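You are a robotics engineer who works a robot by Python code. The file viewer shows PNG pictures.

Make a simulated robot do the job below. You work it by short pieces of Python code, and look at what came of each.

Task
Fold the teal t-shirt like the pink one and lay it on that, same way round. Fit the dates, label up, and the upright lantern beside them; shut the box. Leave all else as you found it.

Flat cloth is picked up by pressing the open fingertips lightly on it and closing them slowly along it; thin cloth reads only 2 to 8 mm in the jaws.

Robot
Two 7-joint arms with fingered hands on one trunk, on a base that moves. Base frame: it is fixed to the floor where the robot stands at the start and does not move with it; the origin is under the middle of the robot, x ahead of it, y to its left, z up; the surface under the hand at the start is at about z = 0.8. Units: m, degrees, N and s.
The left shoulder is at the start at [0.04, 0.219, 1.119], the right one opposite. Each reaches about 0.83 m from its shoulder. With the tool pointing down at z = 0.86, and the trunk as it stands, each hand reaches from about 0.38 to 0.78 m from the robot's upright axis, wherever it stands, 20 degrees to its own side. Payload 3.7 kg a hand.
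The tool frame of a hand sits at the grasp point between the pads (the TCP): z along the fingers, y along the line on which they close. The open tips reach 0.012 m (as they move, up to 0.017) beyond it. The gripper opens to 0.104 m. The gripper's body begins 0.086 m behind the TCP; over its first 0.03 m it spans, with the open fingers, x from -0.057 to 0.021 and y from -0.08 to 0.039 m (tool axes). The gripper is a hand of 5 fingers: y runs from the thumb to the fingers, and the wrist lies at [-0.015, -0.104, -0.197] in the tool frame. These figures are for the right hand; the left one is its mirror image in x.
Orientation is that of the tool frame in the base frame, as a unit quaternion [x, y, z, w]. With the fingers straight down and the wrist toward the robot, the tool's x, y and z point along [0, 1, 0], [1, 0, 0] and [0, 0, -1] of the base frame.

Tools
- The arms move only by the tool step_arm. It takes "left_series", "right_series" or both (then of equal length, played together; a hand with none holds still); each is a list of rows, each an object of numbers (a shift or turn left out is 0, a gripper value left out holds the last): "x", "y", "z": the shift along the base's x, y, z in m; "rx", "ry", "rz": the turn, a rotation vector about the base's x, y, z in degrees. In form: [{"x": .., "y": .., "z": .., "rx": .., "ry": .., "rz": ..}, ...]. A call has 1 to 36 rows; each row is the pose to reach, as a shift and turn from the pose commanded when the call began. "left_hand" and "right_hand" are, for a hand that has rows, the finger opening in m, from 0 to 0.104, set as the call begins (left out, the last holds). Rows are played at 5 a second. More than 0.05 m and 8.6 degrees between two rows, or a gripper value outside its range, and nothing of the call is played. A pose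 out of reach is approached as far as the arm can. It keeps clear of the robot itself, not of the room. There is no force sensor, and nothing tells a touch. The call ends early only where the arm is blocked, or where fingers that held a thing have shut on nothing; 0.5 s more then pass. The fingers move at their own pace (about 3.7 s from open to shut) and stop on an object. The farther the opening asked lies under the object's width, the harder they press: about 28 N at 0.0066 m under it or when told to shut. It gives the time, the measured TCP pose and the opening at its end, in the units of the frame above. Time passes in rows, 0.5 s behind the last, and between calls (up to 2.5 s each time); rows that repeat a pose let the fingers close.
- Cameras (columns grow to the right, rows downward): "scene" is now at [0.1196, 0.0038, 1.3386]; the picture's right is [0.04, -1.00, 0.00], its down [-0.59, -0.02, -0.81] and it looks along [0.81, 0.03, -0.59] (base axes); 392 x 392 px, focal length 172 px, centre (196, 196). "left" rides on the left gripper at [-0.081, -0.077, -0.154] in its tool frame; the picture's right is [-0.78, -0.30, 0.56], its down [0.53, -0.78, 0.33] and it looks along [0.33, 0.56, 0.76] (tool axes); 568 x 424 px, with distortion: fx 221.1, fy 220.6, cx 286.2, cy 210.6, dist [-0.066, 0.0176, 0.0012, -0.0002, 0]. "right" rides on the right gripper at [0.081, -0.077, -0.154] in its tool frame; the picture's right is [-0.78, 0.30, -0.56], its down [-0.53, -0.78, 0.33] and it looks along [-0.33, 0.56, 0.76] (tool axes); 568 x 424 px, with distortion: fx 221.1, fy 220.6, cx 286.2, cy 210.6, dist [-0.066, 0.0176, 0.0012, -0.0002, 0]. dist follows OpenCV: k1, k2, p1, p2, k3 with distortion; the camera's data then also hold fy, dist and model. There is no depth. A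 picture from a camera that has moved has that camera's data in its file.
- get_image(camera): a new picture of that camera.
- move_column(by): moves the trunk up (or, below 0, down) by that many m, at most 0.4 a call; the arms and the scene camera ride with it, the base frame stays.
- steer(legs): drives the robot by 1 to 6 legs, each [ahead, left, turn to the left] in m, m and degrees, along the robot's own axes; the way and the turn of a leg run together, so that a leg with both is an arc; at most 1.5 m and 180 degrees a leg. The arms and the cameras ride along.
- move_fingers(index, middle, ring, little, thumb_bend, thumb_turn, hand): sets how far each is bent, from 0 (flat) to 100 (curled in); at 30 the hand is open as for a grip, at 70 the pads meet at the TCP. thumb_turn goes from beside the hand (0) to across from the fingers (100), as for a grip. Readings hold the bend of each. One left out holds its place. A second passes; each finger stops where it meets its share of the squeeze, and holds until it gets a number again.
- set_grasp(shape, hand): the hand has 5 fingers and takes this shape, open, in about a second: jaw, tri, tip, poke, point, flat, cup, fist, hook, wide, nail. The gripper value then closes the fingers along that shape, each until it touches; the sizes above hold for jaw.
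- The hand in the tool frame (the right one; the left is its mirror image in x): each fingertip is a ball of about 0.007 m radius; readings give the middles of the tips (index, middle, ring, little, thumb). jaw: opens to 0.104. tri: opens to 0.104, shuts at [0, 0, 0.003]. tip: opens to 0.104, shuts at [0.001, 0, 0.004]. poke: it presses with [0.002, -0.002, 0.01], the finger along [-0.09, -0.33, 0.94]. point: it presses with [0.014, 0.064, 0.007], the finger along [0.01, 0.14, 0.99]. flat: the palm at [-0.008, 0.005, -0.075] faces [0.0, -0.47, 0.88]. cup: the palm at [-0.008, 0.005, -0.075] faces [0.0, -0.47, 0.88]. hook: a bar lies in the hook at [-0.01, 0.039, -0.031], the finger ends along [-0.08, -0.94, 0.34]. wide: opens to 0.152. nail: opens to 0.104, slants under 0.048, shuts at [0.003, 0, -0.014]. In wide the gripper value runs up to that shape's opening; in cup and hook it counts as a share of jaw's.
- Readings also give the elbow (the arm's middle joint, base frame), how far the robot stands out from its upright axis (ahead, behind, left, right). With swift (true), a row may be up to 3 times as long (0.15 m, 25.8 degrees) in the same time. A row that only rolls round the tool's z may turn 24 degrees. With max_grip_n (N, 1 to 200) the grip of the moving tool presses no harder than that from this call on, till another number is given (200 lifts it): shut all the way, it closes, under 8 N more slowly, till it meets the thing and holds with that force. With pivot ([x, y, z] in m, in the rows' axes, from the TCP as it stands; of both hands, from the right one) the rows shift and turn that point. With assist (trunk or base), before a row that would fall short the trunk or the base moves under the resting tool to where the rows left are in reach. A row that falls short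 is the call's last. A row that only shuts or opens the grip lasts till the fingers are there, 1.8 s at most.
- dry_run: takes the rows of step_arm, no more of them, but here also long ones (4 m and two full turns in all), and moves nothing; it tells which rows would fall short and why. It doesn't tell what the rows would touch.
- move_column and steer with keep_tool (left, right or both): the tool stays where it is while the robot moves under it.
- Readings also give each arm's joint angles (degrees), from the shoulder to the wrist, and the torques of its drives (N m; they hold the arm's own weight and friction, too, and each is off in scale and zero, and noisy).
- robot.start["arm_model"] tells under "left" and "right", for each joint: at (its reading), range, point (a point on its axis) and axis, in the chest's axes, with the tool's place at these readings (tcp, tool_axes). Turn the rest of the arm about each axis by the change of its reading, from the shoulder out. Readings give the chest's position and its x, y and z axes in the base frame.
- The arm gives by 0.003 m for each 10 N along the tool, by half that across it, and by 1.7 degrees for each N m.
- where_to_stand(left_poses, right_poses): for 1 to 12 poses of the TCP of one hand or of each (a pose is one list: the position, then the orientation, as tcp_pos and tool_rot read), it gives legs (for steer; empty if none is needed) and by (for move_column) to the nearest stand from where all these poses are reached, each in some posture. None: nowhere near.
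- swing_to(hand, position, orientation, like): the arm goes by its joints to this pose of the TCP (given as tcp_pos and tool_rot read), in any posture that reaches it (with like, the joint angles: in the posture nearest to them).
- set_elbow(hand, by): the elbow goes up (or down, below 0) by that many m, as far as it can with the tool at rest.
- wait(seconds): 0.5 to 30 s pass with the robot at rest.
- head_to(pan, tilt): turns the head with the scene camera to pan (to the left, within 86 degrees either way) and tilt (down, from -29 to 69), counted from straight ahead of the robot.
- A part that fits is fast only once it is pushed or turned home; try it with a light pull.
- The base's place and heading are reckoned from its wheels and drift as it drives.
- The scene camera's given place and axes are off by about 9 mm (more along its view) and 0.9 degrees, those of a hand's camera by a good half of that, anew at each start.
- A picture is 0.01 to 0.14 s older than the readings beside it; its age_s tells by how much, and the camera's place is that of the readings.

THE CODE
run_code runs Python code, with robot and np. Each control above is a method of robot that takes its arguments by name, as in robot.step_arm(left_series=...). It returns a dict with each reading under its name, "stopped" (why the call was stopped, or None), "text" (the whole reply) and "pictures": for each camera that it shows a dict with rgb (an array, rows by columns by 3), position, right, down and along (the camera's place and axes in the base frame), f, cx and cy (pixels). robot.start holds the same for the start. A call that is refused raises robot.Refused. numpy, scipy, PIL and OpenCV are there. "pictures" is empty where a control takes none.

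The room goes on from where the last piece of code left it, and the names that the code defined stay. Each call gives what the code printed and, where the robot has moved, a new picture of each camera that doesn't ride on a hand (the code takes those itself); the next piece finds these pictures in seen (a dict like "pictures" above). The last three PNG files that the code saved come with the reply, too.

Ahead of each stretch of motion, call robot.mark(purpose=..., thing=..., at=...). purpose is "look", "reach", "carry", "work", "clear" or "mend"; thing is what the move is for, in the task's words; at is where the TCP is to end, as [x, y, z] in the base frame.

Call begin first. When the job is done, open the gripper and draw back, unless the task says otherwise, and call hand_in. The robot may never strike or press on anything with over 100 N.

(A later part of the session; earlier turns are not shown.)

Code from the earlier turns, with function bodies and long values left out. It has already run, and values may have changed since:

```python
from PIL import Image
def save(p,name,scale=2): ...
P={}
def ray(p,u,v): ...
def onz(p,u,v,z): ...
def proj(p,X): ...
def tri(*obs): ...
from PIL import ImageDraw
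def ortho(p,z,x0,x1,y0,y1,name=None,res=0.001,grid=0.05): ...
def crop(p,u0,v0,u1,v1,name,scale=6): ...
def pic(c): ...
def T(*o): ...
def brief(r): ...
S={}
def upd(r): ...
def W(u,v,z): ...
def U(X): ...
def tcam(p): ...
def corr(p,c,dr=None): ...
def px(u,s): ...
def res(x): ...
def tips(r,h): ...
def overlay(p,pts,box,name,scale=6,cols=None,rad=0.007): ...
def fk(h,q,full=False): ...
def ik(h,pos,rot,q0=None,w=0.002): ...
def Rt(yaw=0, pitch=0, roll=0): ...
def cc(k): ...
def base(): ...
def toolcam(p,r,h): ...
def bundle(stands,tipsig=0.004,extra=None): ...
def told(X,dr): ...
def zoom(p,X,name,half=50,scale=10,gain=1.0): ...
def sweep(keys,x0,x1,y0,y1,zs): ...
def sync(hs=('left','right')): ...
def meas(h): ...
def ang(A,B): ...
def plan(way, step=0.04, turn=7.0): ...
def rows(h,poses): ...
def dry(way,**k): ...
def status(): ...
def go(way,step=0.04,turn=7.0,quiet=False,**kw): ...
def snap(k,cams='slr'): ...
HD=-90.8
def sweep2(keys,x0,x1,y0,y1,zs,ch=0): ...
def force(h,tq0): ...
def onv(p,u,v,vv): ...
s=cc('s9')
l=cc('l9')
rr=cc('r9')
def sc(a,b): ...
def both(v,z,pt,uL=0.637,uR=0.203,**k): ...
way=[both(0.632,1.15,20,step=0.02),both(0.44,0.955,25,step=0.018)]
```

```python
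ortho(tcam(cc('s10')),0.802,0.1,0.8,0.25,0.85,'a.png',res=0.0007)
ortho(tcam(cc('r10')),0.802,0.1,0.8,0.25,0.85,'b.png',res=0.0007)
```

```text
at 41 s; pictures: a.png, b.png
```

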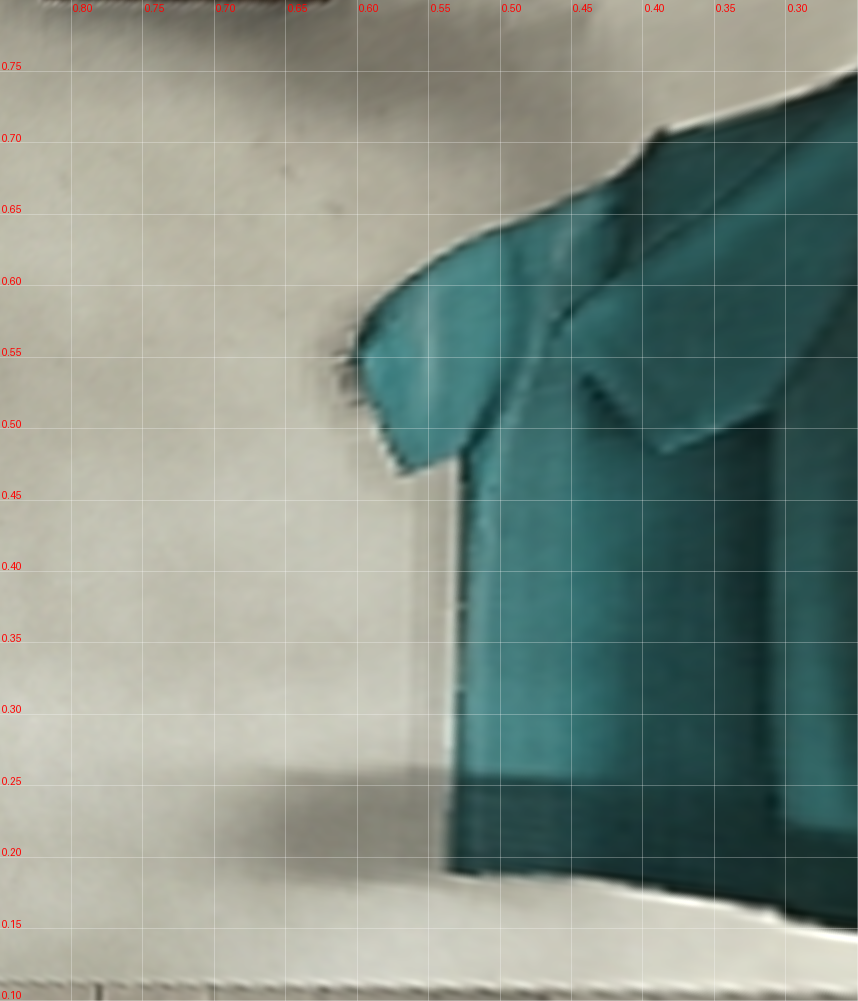

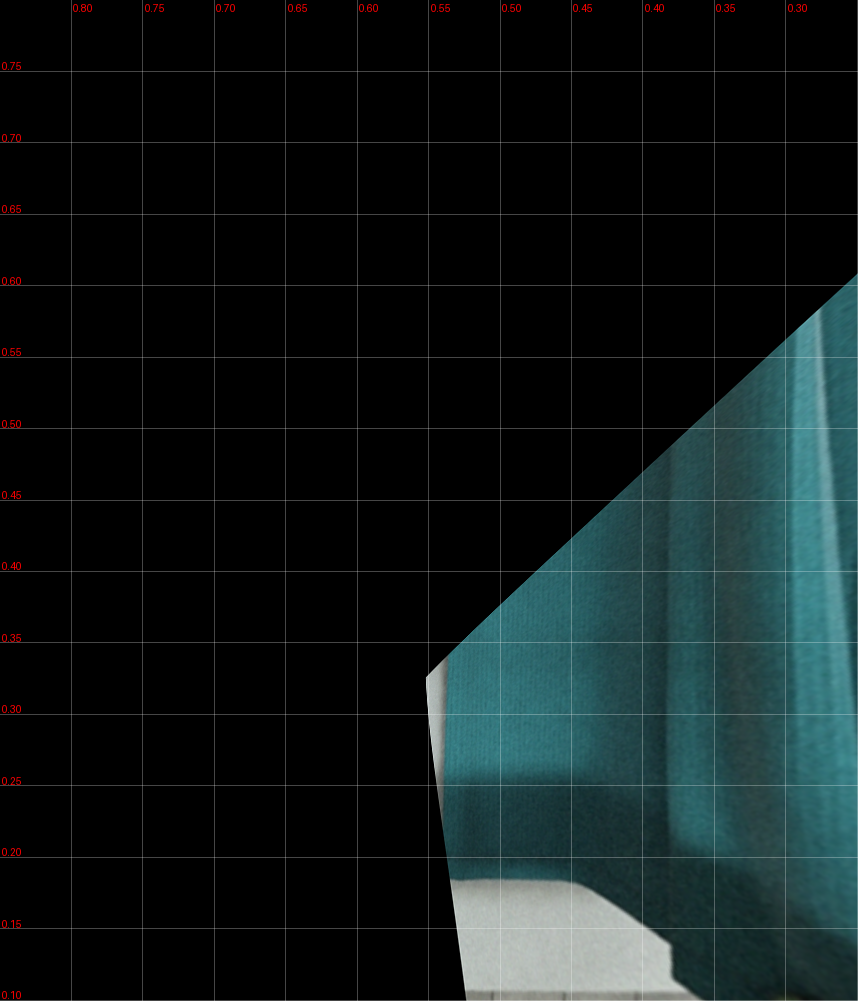

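```python
way=[both(0.485,0.928,26,step=0.015),both(0.525,0.878,28,step=0.015),both(0.563,0.848,28,step=0.012)]
dry(way+[both(0.6,0.818,28)])
robot.mark(purpose='work',thing='teal t-shirt',at=list(W(0.637,0.6,0.818)))
r=go(way)
snap('11'); save(P['l11'],'a.png'); save(P['r11'],'b.png'); crop(P['s11'],70,100,270,240,'c.png',6)
```

```text
16 rows: right hand would fall short: row 15, 16 (row 15: joint 3, 5 at its end (1 is at the shoulder); short by 0.02 m and 0.0 degrees; another posture of the arm reaches the last pose; with assist the robot looks for a place from which the rows are in reach)
left fingertips at the last pose, as now bent (base frame): [[0.523, 0.691, 0.817], [0.54, 0.693, 0.817], [0.556, 0.703, 0.819], [0.57, 0.709, 0.831], [0.526, 0.706, 0.812]]
right fingertips at the last pose, as now bent (base frame): [[0.107, 0.625, 0.817], [0.088, 0.623, 0.817], [0.073, 0.627, 0.818], [0.056, 0.629, 0.83], [0.098, 0.639, 0.81]]
left pos [0.6364 0.5651 0.849 ] err [-0.6  2.1  1. ] ang 0.2 w 0.0 elbow [0.803 0.988 1.065] q [72.9, 58.3, -93.0, 92.1, 8.9, -34.2, 84.3] tq [13.12, 2.78, 7.47, 0.59, -0.63, 0.09, -0.05]
right pos [0.202  0.5703 0.8483] err [-1.   2.3  0.3] ang 0.3 w 0.0 elbow [0.035 0.877 1.196] q [107.3, 14.4, -146.7, 92.7, -164.1, 50.6, -44.1] tq [17.27, 0.06, 3.12, -2.9, -0.4, 0.78, 0.03]
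t 44.2 chest z 1.1194 stopped None
wall 60.4
at 45 s; pictures: scene, a.png, b.png, c.png
```

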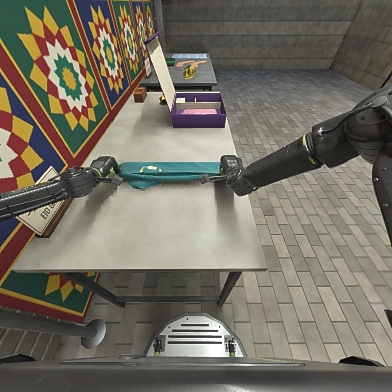

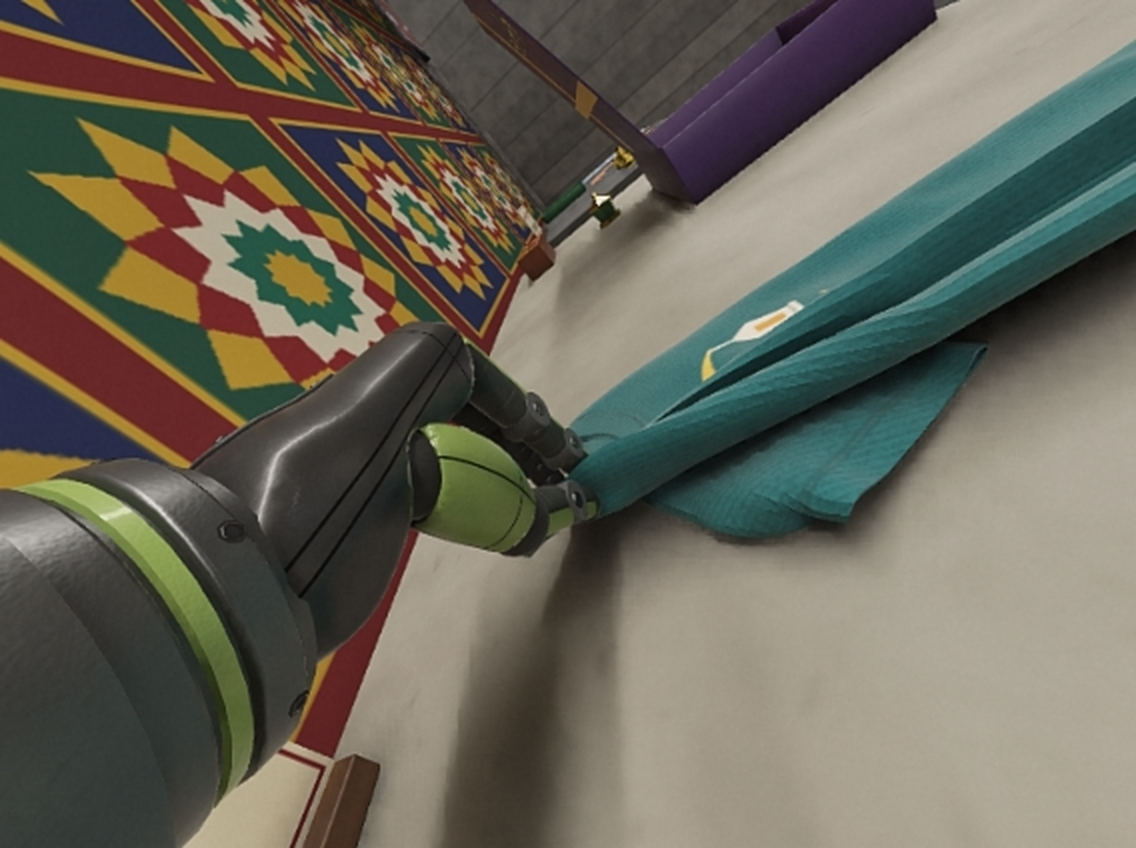

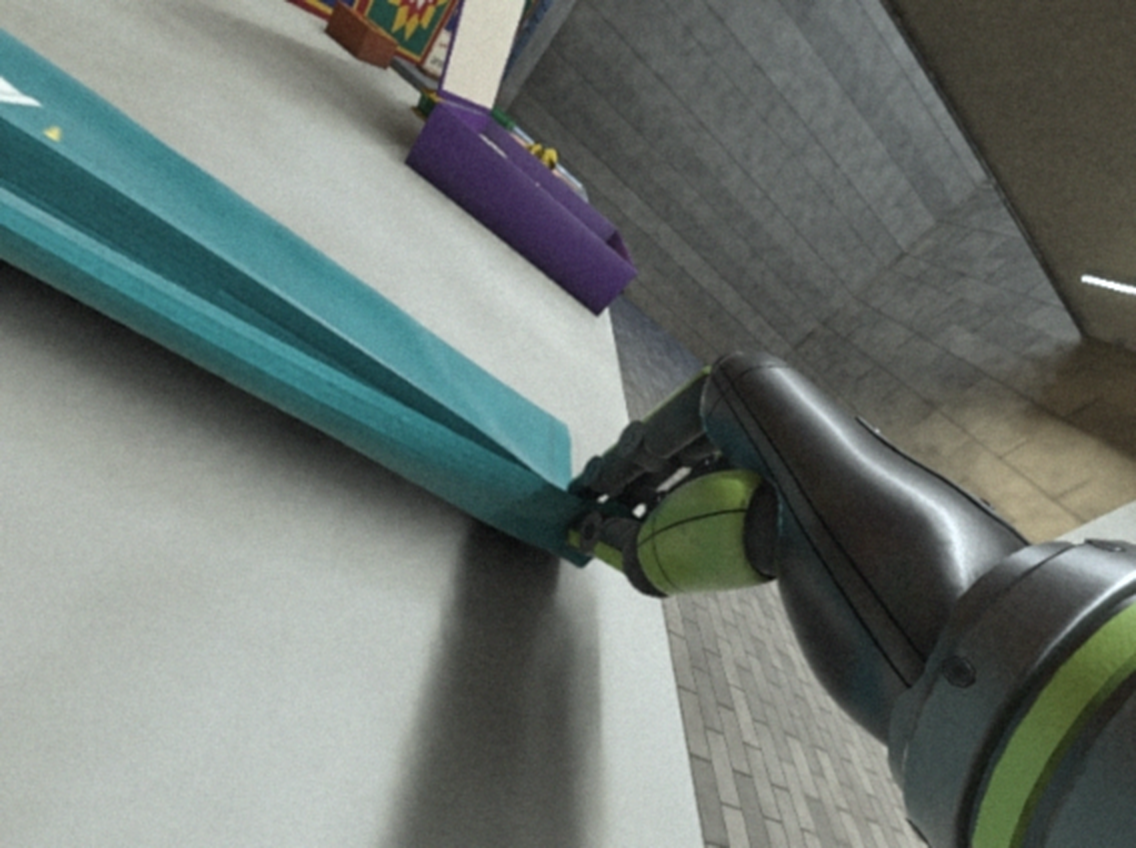

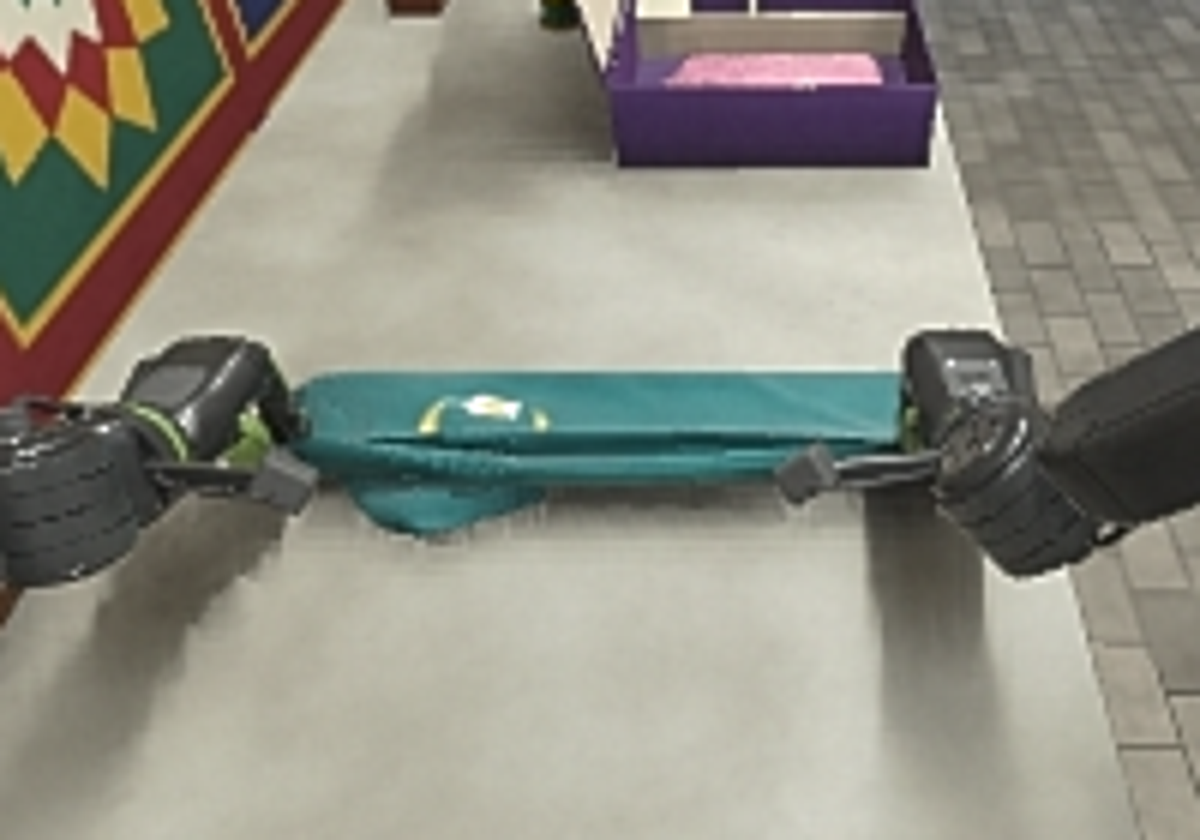

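```python
ortho(tcam(cc('s11')),0.815,0.1,0.8,0.35,0.75,'a.png',res=0.0007)
for pt in(22,18,14):
    print(pt); dry([both(0.603,0.82,pt,step=0.01)])
```

```text
22
5 rows: every row is in reach
left fingertips at the last pose, as now bent (base frame): [[0.523, 0.694, 0.818], [0.539, 0.697, 0.818], [0.555, 0.706, 0.821], [0.57, 0.711, 0.833], [0.525, 0.709, 0.815]]
right fingertips at the last pose, as now bent (base frame): [[0.107, 0.628, 0.818], [0.087, 0.625, 0.818], [0.072, 0.63, 0.82], [0.056, 0.63, 0.833], [0.098, 0.643, 0.814]]
18
5 rows: every row is in reach
left fingertips at the last pose, as now bent (base frame): [[0.523, 0.694, 0.818], [0.539, 0.697, 0.818], [0.555, 0.706, 0.821], [0.57, 0.71, 0.833], [0.525, 0.71, 0.815]]
right fingertips at the last pose, as now bent (base frame): [[0.107, 0.628, 0.818], [0.087, 0.625, 0.818], [0.072, 0.63, 0.82], [0.056, 0.629, 0.833], [0.098, 0.644, 0.815]]
14
5 rows: every row is in reach
left fingertips at the last pose, as now bent (base frame): [[0.523, 0.694, 0.818], [0.539, 0.697, 0.818], [0.555, 0.706, 0.821], [0.57, 0.709, 0.833], [0.525, 0.71, 0.816]]
right fingertips at the last pose, as now bent (base frame): [[0.107, 0.628, 0.817], [0.087, 0.625, 0.817], [0.072, 0.63, 0.82], [0.056, 0.629, 0.833], [0.098, 0.644, 0.815]]
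at 45 s; pictures: scene, a.png
```

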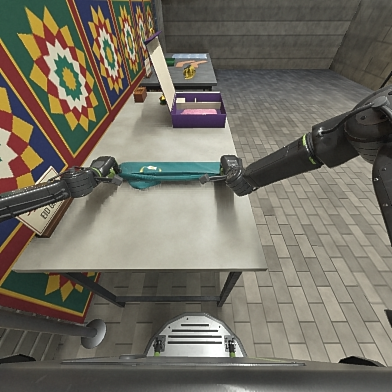

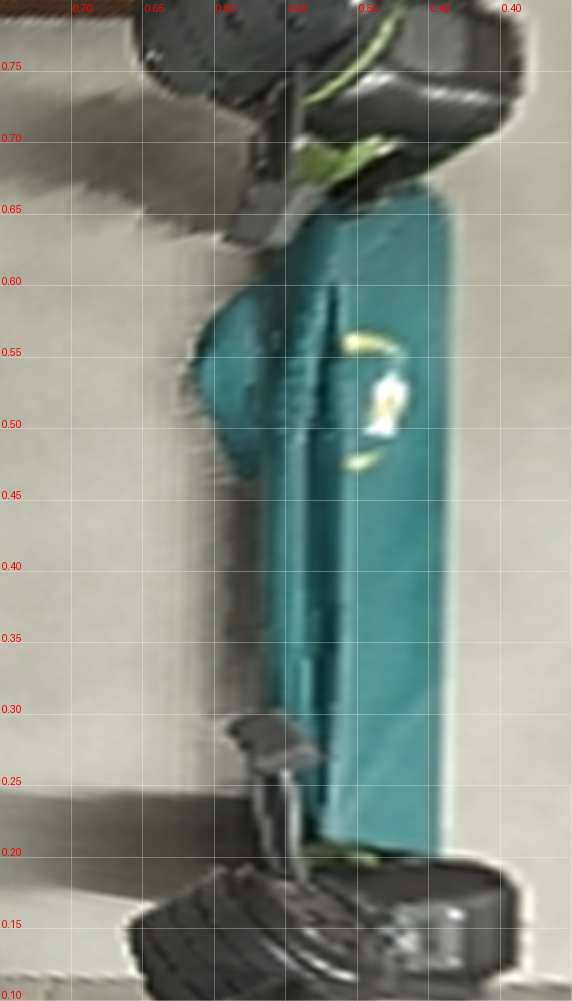

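```python
r=go([both(0.6,0.822,22,step=0.008)])
snap('12'); save(P['l12'],'a.png'); save(P['r12'],'b.png'); ortho(tcam(cc('s12')),0.812,0.1,0.8,0.35,0.75,'c.png',res=0.0007)
```

```text
left pos [0.636  0.6023 0.8229] err [-1.   2.3  0.9] ang 0.2 w 0.0 elbow [0.812 1.001 1.069] q [73.5, 61.1, -96.2, 97.2, 14.7, -36.6, 81.1] tq [12.49, 2.17, 6.92, 0.69, -0.4, 0.07, -0.16]
right pos [0.2024 0.6065 0.8222] err [-0.6  1.5  0.2] ang 0.1 w 0.0 elbow [-0.     0.882  1.168] q [102.1, 21.5, -137.6, 97.7, -161.4, 53.7, -55.9] tq [16.5, -0.45, 4.43, -1.74, -0.61, 0.58, 0.03]
t 46.3 chest z 1.1188 stopped None
wall 35.0
at 46 s; pictures: scene, a.png, b.png, c.png
```

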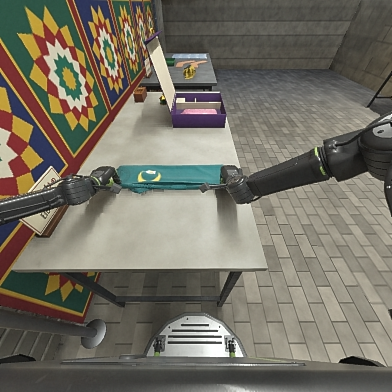

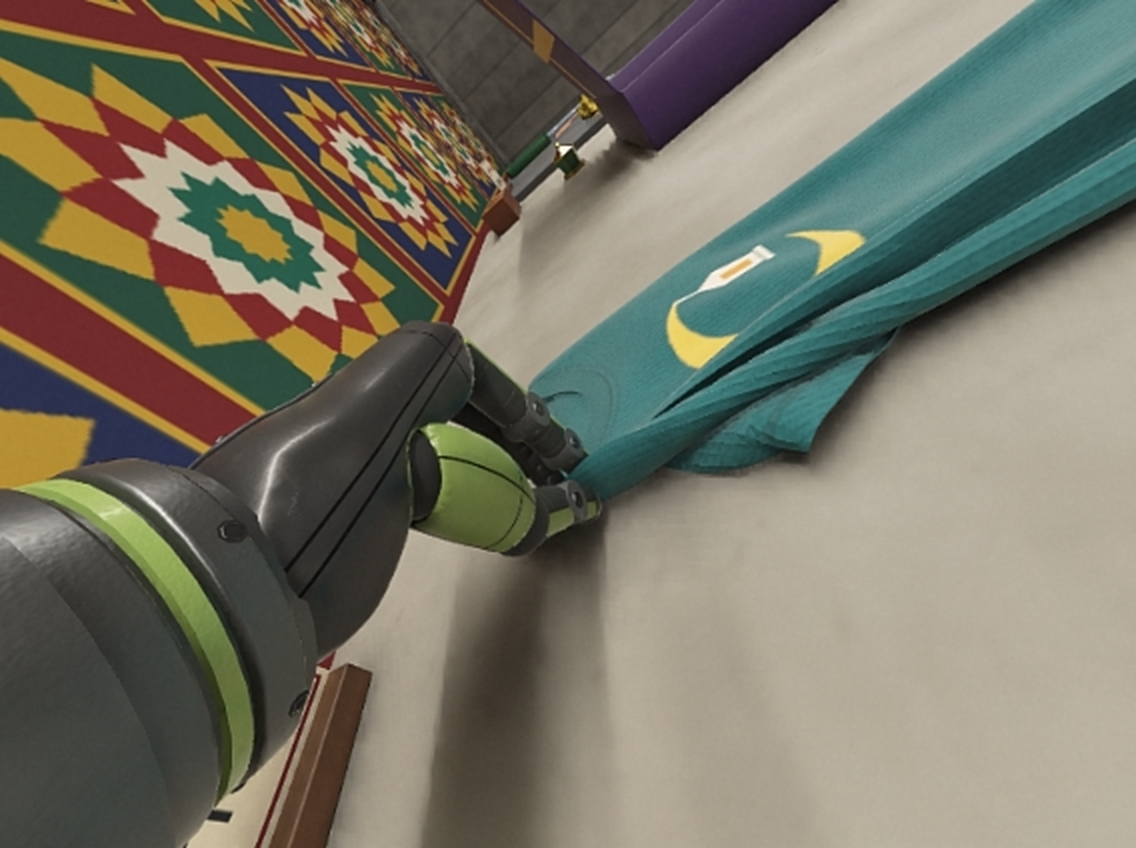

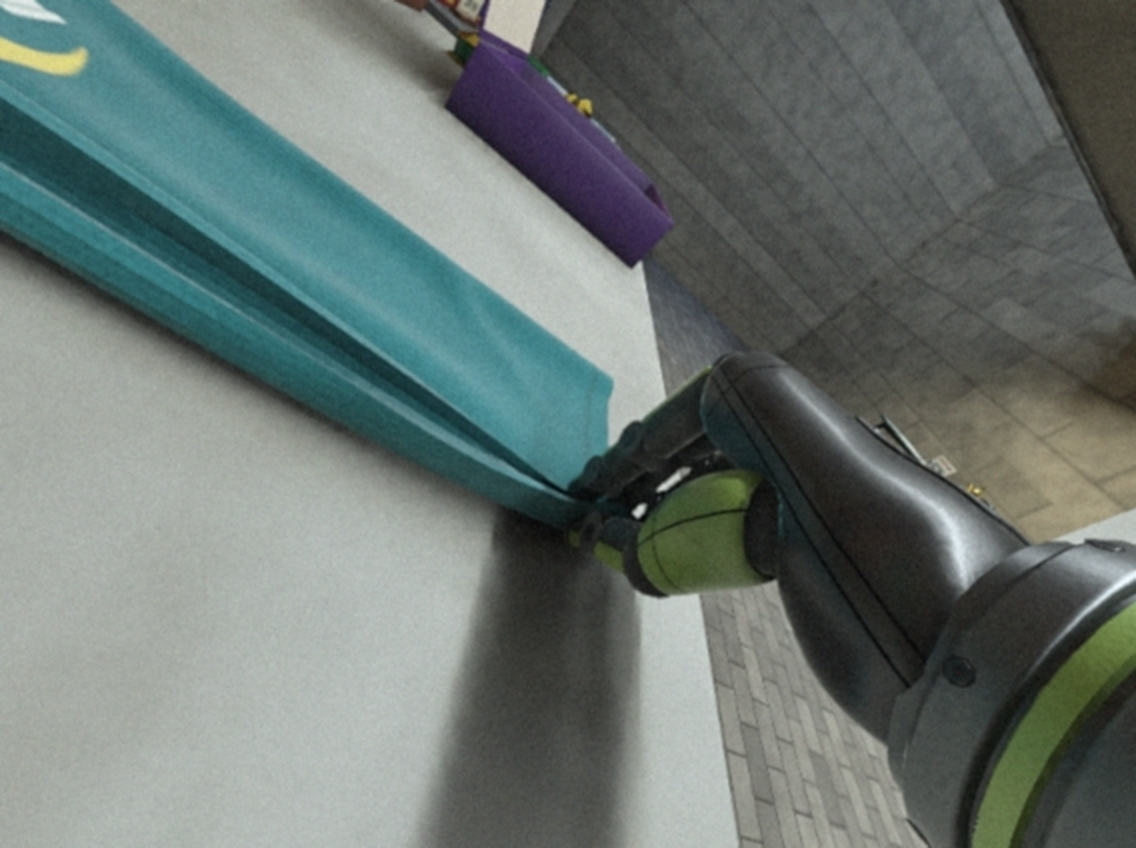

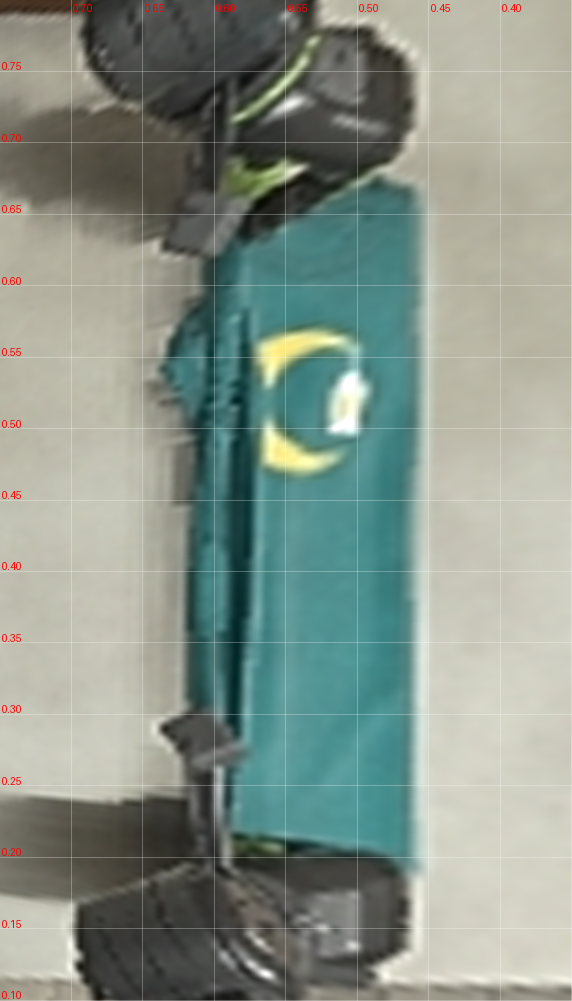

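```python
robot.mark(purpose='clear',thing='teal t-shirt',at=list(W(0.637,0.62,0.9)))
r=go([both(0.603,0.822,20,n=3),both(0.612,0.825,15,n=6),both(0.62,0.9,6,step=0.02)],left_hand=0.05,right_hand=0.05)
snap('13'); save(P['l13'],'a.png'); save(P['r13'],'b.png'); ortho(tcam(cc('s13')),0.81,0.1,0.8,0.35,0.75,'c.png',res=0.0007)
```

```text
left pos [0.6356 0.6218 0.9012] err [-1.4  1.8  1.2] ang 0.3 w 0.0503 elbow [0.812 0.993 1.126] q [93.6, 61.1, -100.4, 97.6, 58.5, -50.2, 50.5] tq [12.86, -0.65, 7.42, -0.28, -0.48, 0.81, -0.13]
right pos [0.2023 0.6261 0.9009] err [-0.7  1.1  0.9] ang 0.2 w 0.0505 elbow [-0.034  0.906  1.205] q [109.7, 28.8, -123.1, 97.8, -123.1, 52.2, -93.3] tq [15.89, -1.29, 5.84, -1.68, -0.75, -0.05, 0.06]
t 49.6 chest z 1.1179 stopped None
wall 34.5
at 50 s; pictures: scene, a.png, b.png, c.png
```

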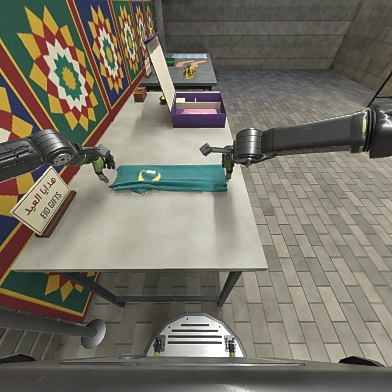

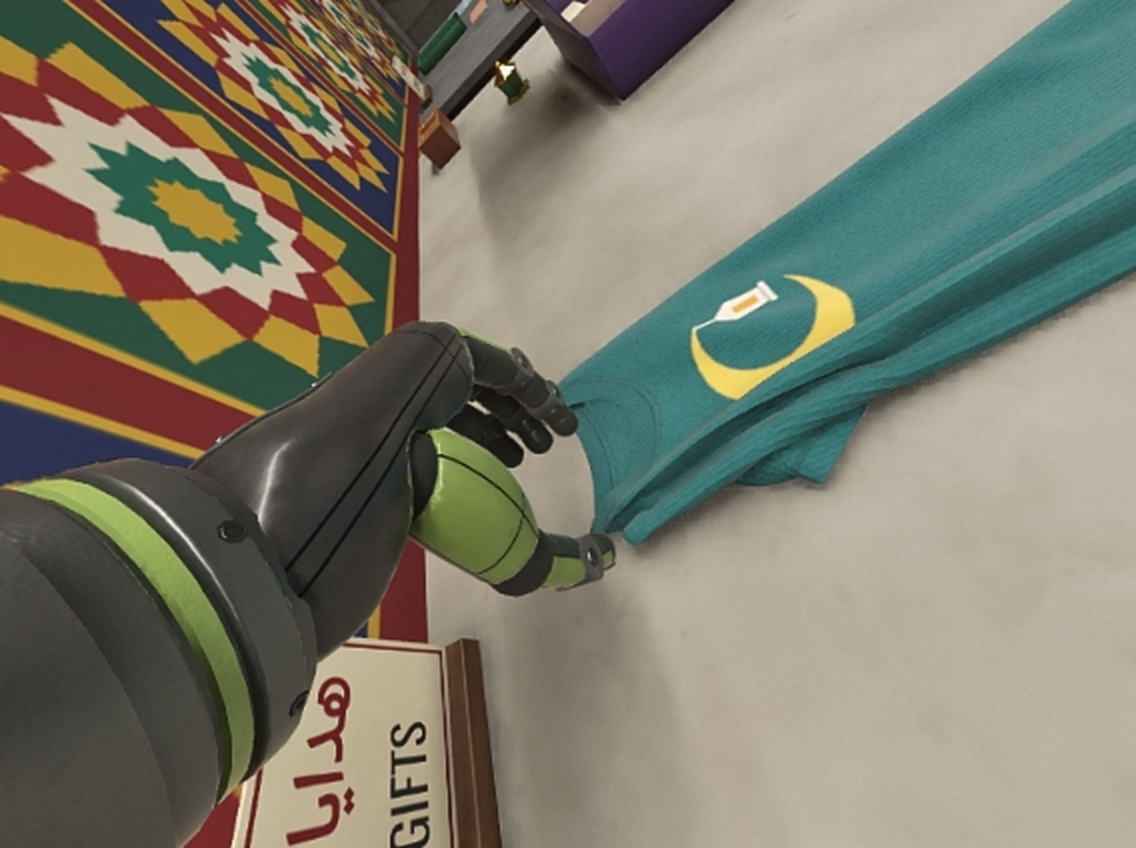

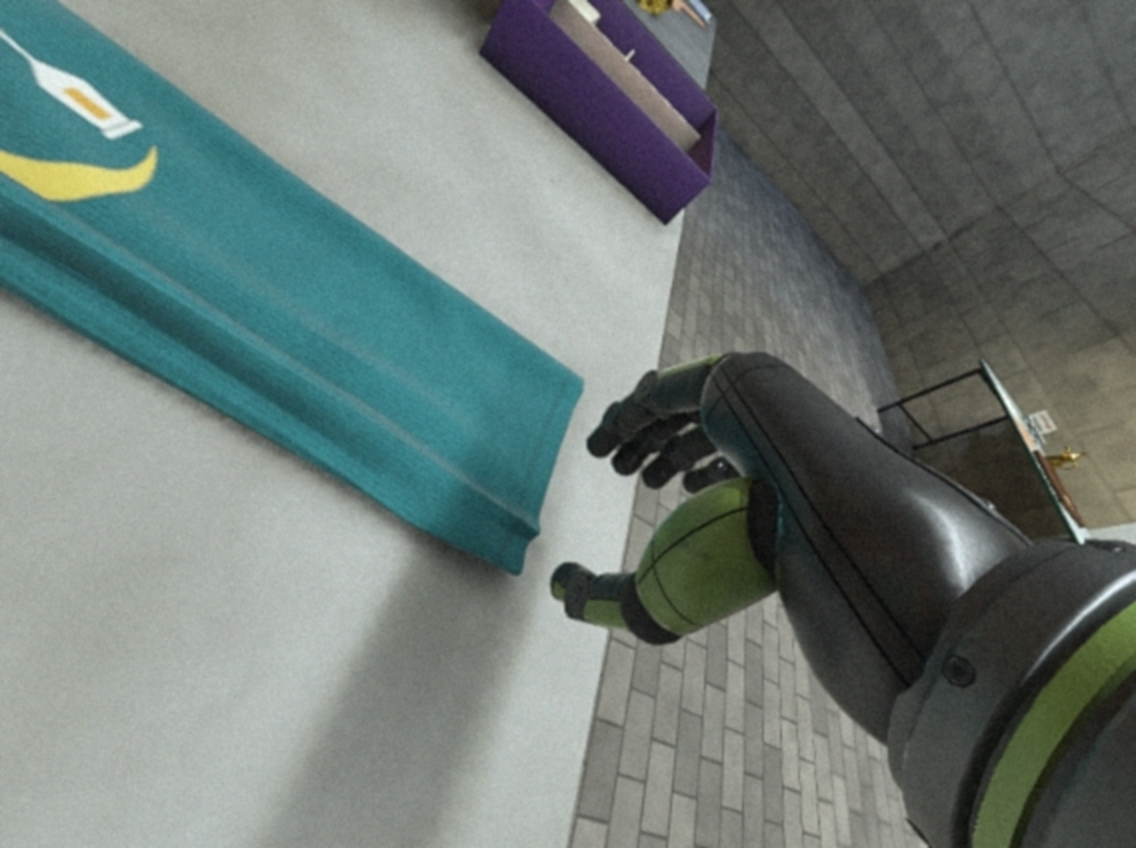

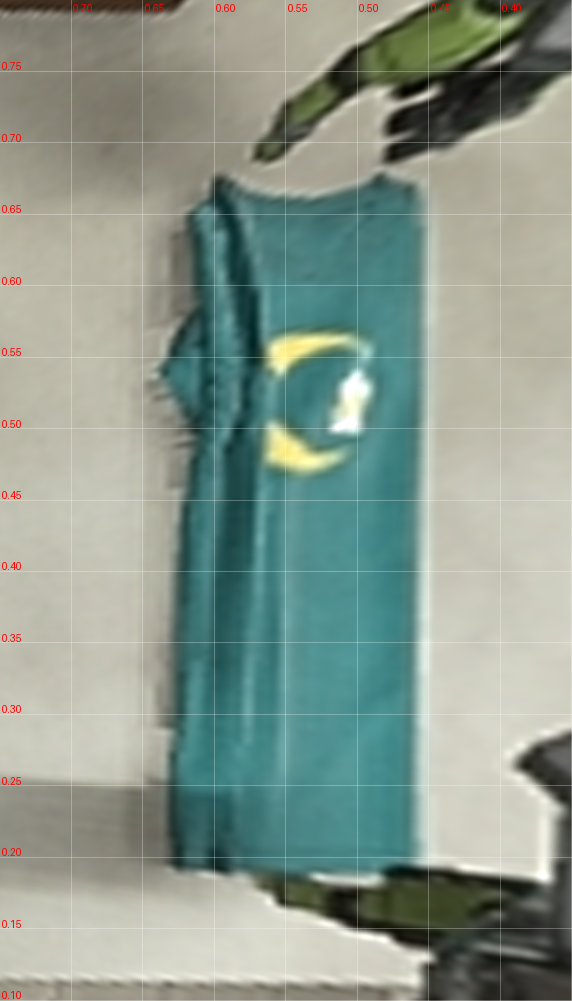

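```python
def cropg(p,box,name,scale=6,gain=1.5):
    im=np.asarray(Image.fromarray(np.asarray(p['rgb']).astype('uint8')).crop(box).resize(((box[2]-box[0])*scale,(box[3]-box[1])*scale),Image.BICUBIC)).astype(float)
    Image.fromarray(np.clip(im*gain,0,255).astype('uint8')).save(name)
cropg(P['l13'],(270,110,500,300),'a.png',6,1.6)
cropg(P['r13'],(100,130,310,310),'b.png',6,1.4)
cropg(P['s13'],(95,150,240,205),'c.png',10,1.4)
```

```text
at 50 s; pictures: a.png, b.png, c.png
```

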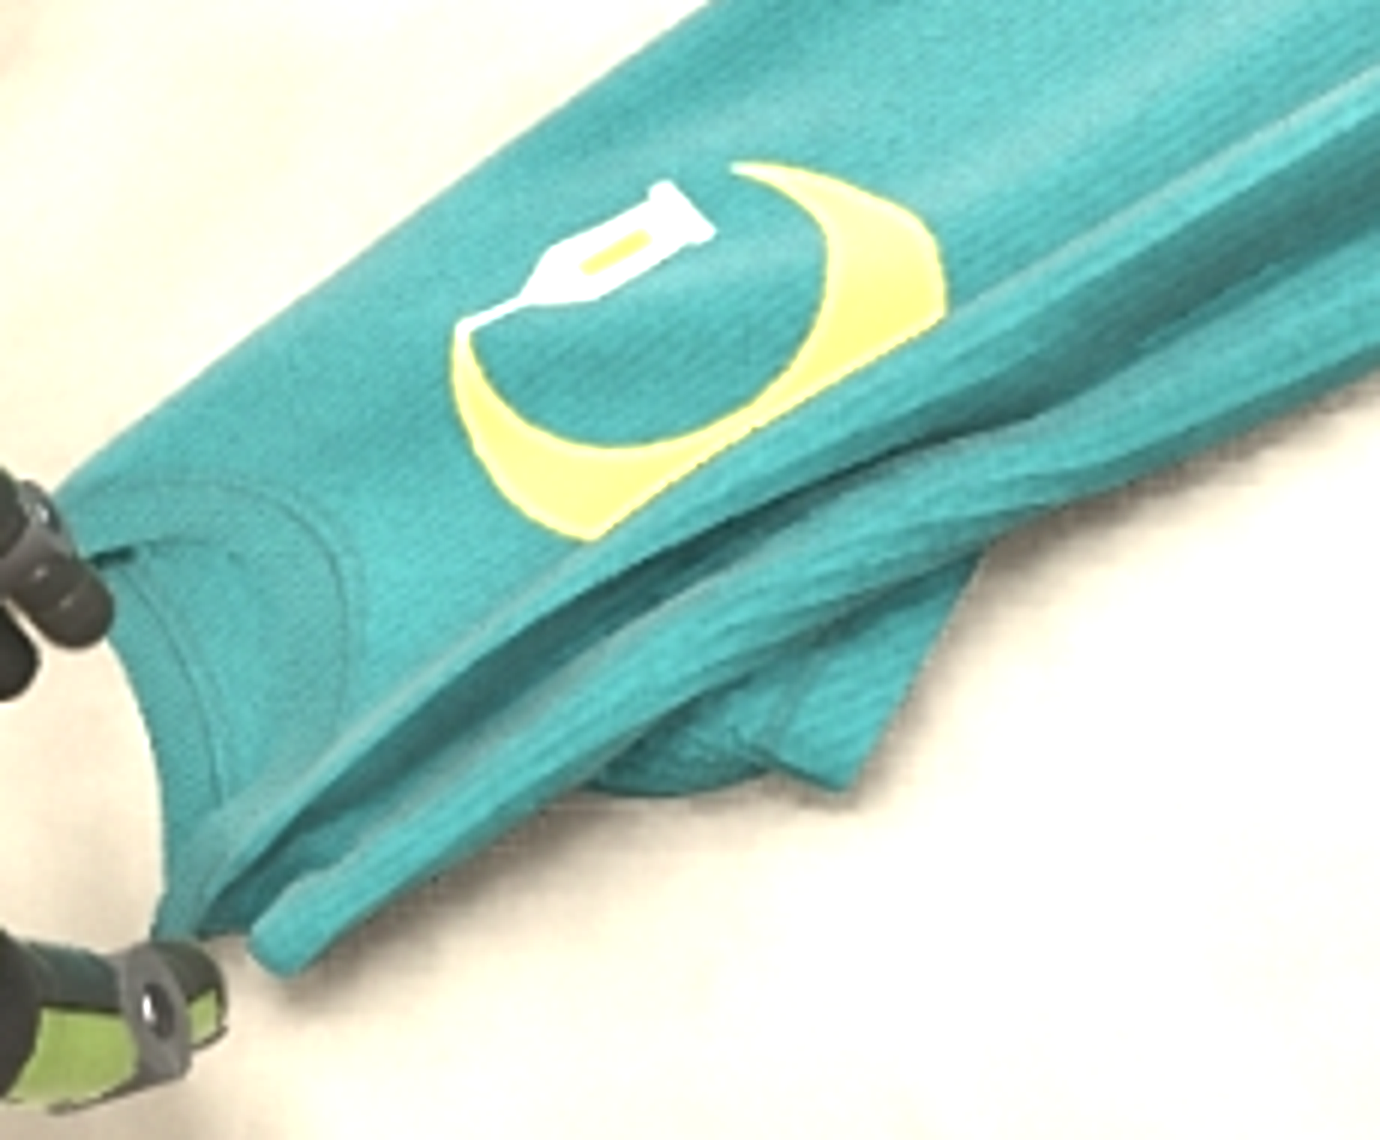

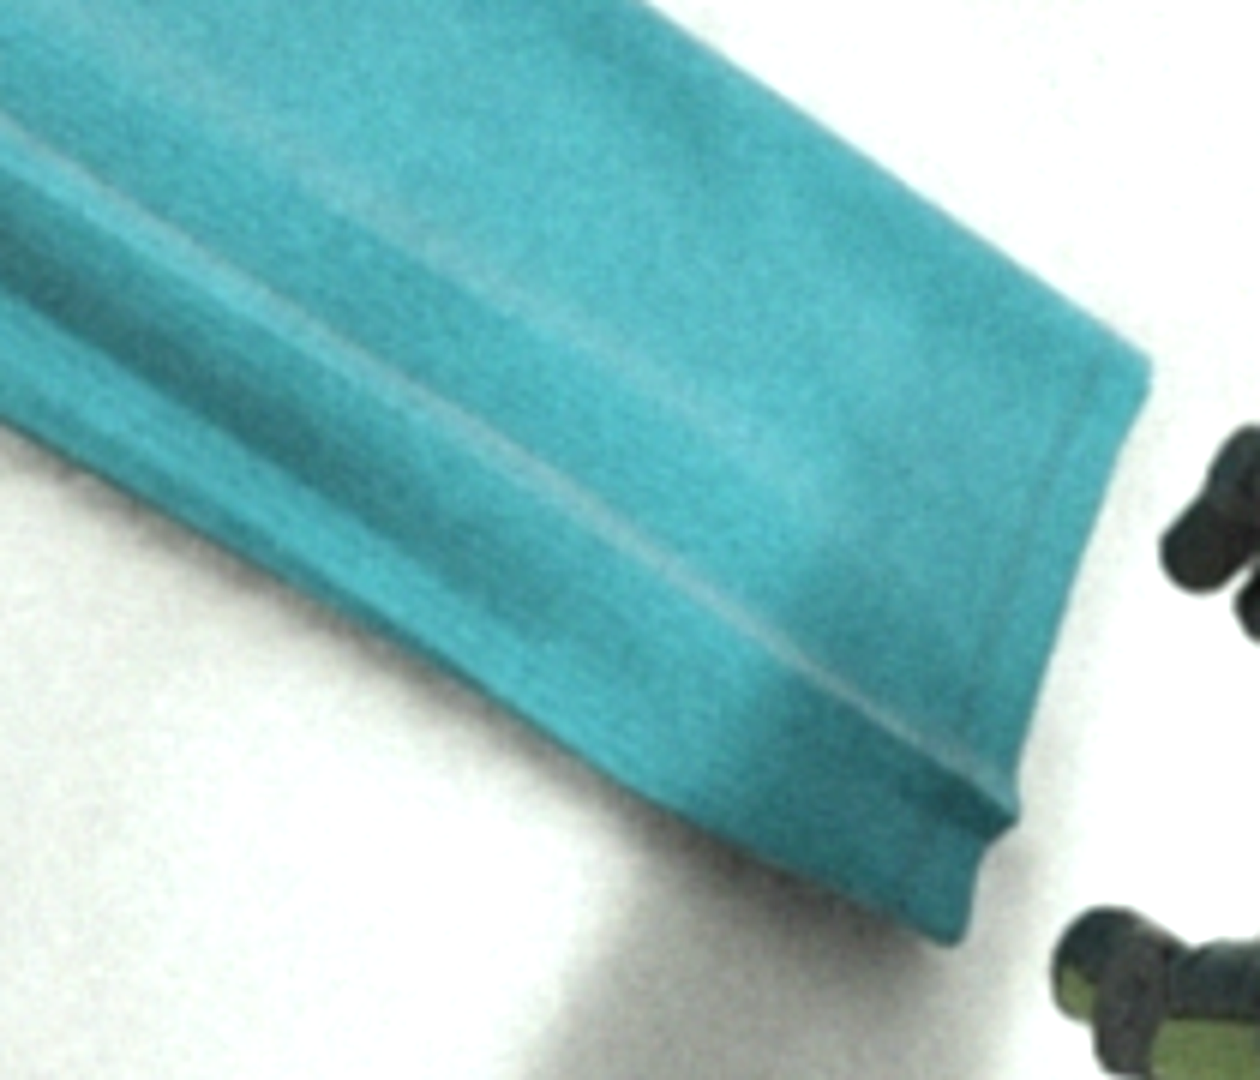

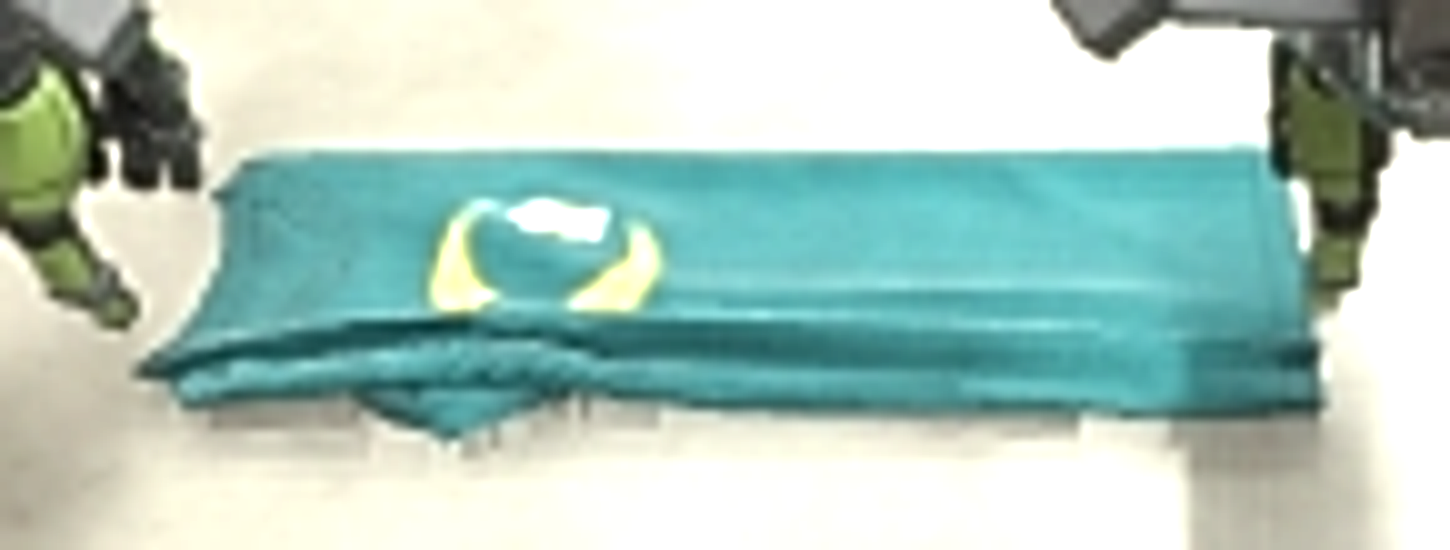

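```python
s=cc('s13');l=cc('l13');rr=cc('r13')
fs=lambda a,b:(s,95+(a+.5)/10-.5,150+(b+.5)/10-.5)
fl=lambda a,b:(l,270+(a+.5)/6-.5,110+(b+.5)/6-.5)
fr=lambda a,b:(rr,100+(a+.5)/6-.5,130+(b+.5)/6-.5)
def pt(n,*o):
    X,e=tri(*o); print(n,U(X).round(4),e)
pt('ridge2 end',fs(178,395),fl(275,950))
pt('sleeve tip',fs(455,440),fl(845,790))
pt('moon lower tip',fl(733,168),(rr,156/2,148/2))
pt('lantern base far',fl(662,183),(rr,141/2,124/2))
pt('lantern base near',fl(715,233),(rr,106/2,137/2))
pt('moon/ridge low',fl(947,315),(rr,56/2,202/2),fs(645,308))
pt('moon/ridge up',fl(597,540),fs(440,310))
pt('hem near corner',fs(1320,410),fr(955,945))
pt('hem ridge1',fs(1318,342),fr(1018,815))
pt('hem far',fs(1262,150),fr(1148,358))
# ridge crest lines: intersect left-camera rays with the plane of the scene-camera curve
def curve(a,b):
    out=[]
    B=np.array([np.array(b[i][1:])+(np.array(b[i+1][1:])-np.array(b[i][1:]))*t for i in range(len(b)-1) for t in np.linspace(0,1,30)])
    for o in a:
        best=min((tri(o,(b[0][0],*q)) for q in B),key=lambda x:x[1][0]); out.append((U(best[0]).round(3).tolist(),best[1][0]))
    return out
print('ridge1',curve([fl(260,800),fl(400,690),fl(600,560),fl(780,425),fl(1000,295),fl(1300,120)],[fs(150,368),fs(260,328),fs(400,312),fs(650,314),fs(900,322),fs(1100,330)]))
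print('ridge2 crest',curve([fl(330,880),fl(500,730),fl(700,570),fl(900,460),fl(1100,385),fl(1300,275)],[fs(180,378),fs(320,360),fs(480,335),fs(600,360),fs(800,368),fs(1100,380)]))
print('near edge',curve([fl(340,930),fl(500,820),fl(700,700),fl(900,570),fl(1100,490),fl(1300,390)],[fs(185,405),fs(330,395),fs(480,385),fs(620,398),fs(800,408),fs(1100,412)]))
```

```text
ridge2 end [0.6583 0.6052 0.8039] [0.0008, 0.0008]
sleeve tip [0.5432 0.6303 0.7997] [0.0017, 0.0017]
moon lower tip [0.4865 0.5052 0.8129] [0.0, 0.0]
lantern base far [0.4994 0.4984 0.8152] [0.0001, 0.0001]
lantern base near [0.4991 0.5203 0.8156] [0.0002, 0.0002]
moon/ridge low [0.4767 0.5687 0.8145] [0.0032, 0.0034, 0.006]
moon/ridge up [0.5553 0.5703 0.8173] [0.0005, 0.0005]
hem near corner [0.1918 0.6299 0.8134] [0.0024, 0.0024]
hem ridge1 [0.1918 0.6045 0.8259] [0.0013, 0.0013]
hem far [0.2012 0.4872 0.8348] [0.004, 0.004]
ridge1 [([0.649, 0.569, 0.8], 0.0), ([0.606, 0.572, 0.813], 0.0001), ([0.556, 0.576, 0.82], 0.0004), ([0.514, 0.565, 0.809], 0.0002), ([0.472, 0.572, 0.815], 0.0004), ([0.418, 0.573, 0.812], 0.0001)]
ridge2 crest [([0.636, 0.602, 0.814], 0.0001), ([0.591, 0.591, 0.811], 0.0003), ([0.543, 0.588, 0.817], 0.0002), ([0.501, 0.581, 0.8], 0.0002), ([0.47, 0.594, 0.809], 0.0001), ([0.436, 0.596, 0.807], 0.0001)]
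near edge [([0.643, 0.606, 0.8], 0.0003), ([0.602, 0.603, 0.8], 0.0002), ([0.556, 0.605, 0.805], 0.0), ([0.514, 0.6, 0.798], 0.0003), ([0.48, 0.608, 0.801], 0.0), ([0.447, 0.61, 0.801], 0.0001)]
at 50 s; pictures: none, as the robot has not moved
```

```python
robot.mark(purpose='mend',thing='teal t-shirt',at=list(W(0.628,0.604,0.814)))
r=go([{'left':([0.628,0.604,0.845],Rt(HD-4)),'right':([0.214,0.630,0.845],Rt(HD)),'step':0.015}],left_hand=0.028,right_hand=0.028)
snap('14')
def tipsU(h): return U(tips(S,h))
def show(k,h,z,box,name,scale=8,gain=1.6,extra=None):
    p=cc(k); im=np.asarray(Image.fromarray(np.asarray(p['rgb']).astype('uint8')).crop(box).resize(((box[2]-box[0])*scale,(box[3]-box[1])*scale),Image.BICUBIC)).astype(float)
    I=Image.fromarray(np.clip(im*gain,0,255).astype('uint8')); D=ImageDraw.Draw(I)
    X=tips(S,h)[[0,1,2,4]]; X2=X.copy(); X2[:,2]=z
    for Y,col in((X,'yellow'),(X2,'red')):
        for (a,b),Xi in zip(proj(p,Y),Y):
            q=0.007*p['f']/((Xi-p['position'])@p['along'])*scale*(1 if col=='yellow' else 0.3)
            a=(a+.5-box[0])*scale;b=(b+.5-box[1])*scale; D.ellipse([a-q,b-q,a+q,b+q],outline=col,width=2)
    I.save(name)
show('l14','left',0.808,(255,170,405,310),'a.png'); show('r14','right',0.808,(190,180,340,320),'b.png')
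print(tipsU('left').round(3),tipsU('right').round(3))
```

```text
left pos [0.6273 0.6055 0.8462] err [-0.7  1.5  1.2] ang 0.2 w 0.0273 elbow [0.789 0.961 1.113] q [89.6, 54.0, -103.1, 86.0, 66.9, -45.3, 40.4] tq [15.06, -0.68, 7.33, -0.51, -0.27, 0.68, -0.04]
right pos [0.2129 0.6313 0.8454] err [-1.1  1.3  0.4] ang 0.2 w 0.0271 elbow [-0.015  0.89   1.177] q [103.4, 25.0, -123.8, 92.1, -120.4, 50.2, -95.2] tq [16.28, -0.65, 5.7, -1.44, -0.59, -0.12, 0.06]
t 51.4 chest z 1.1189 stopped None
wall 1.4
[[0.62  0.585 0.842]
 [0.637 0.584 0.842]
 [0.654 0.581 0.845]
 [0.668 0.579 0.859]
 [0.629 0.626 0.843]] [[0.219 0.61  0.841]
 [0.202 0.611 0.841]
 [0.185 0.609 0.845]
 [0.169 0.608 0.857]
 [0.214 0.653 0.842]]
at 51 s; pictures: scene, a.png, b.png
```

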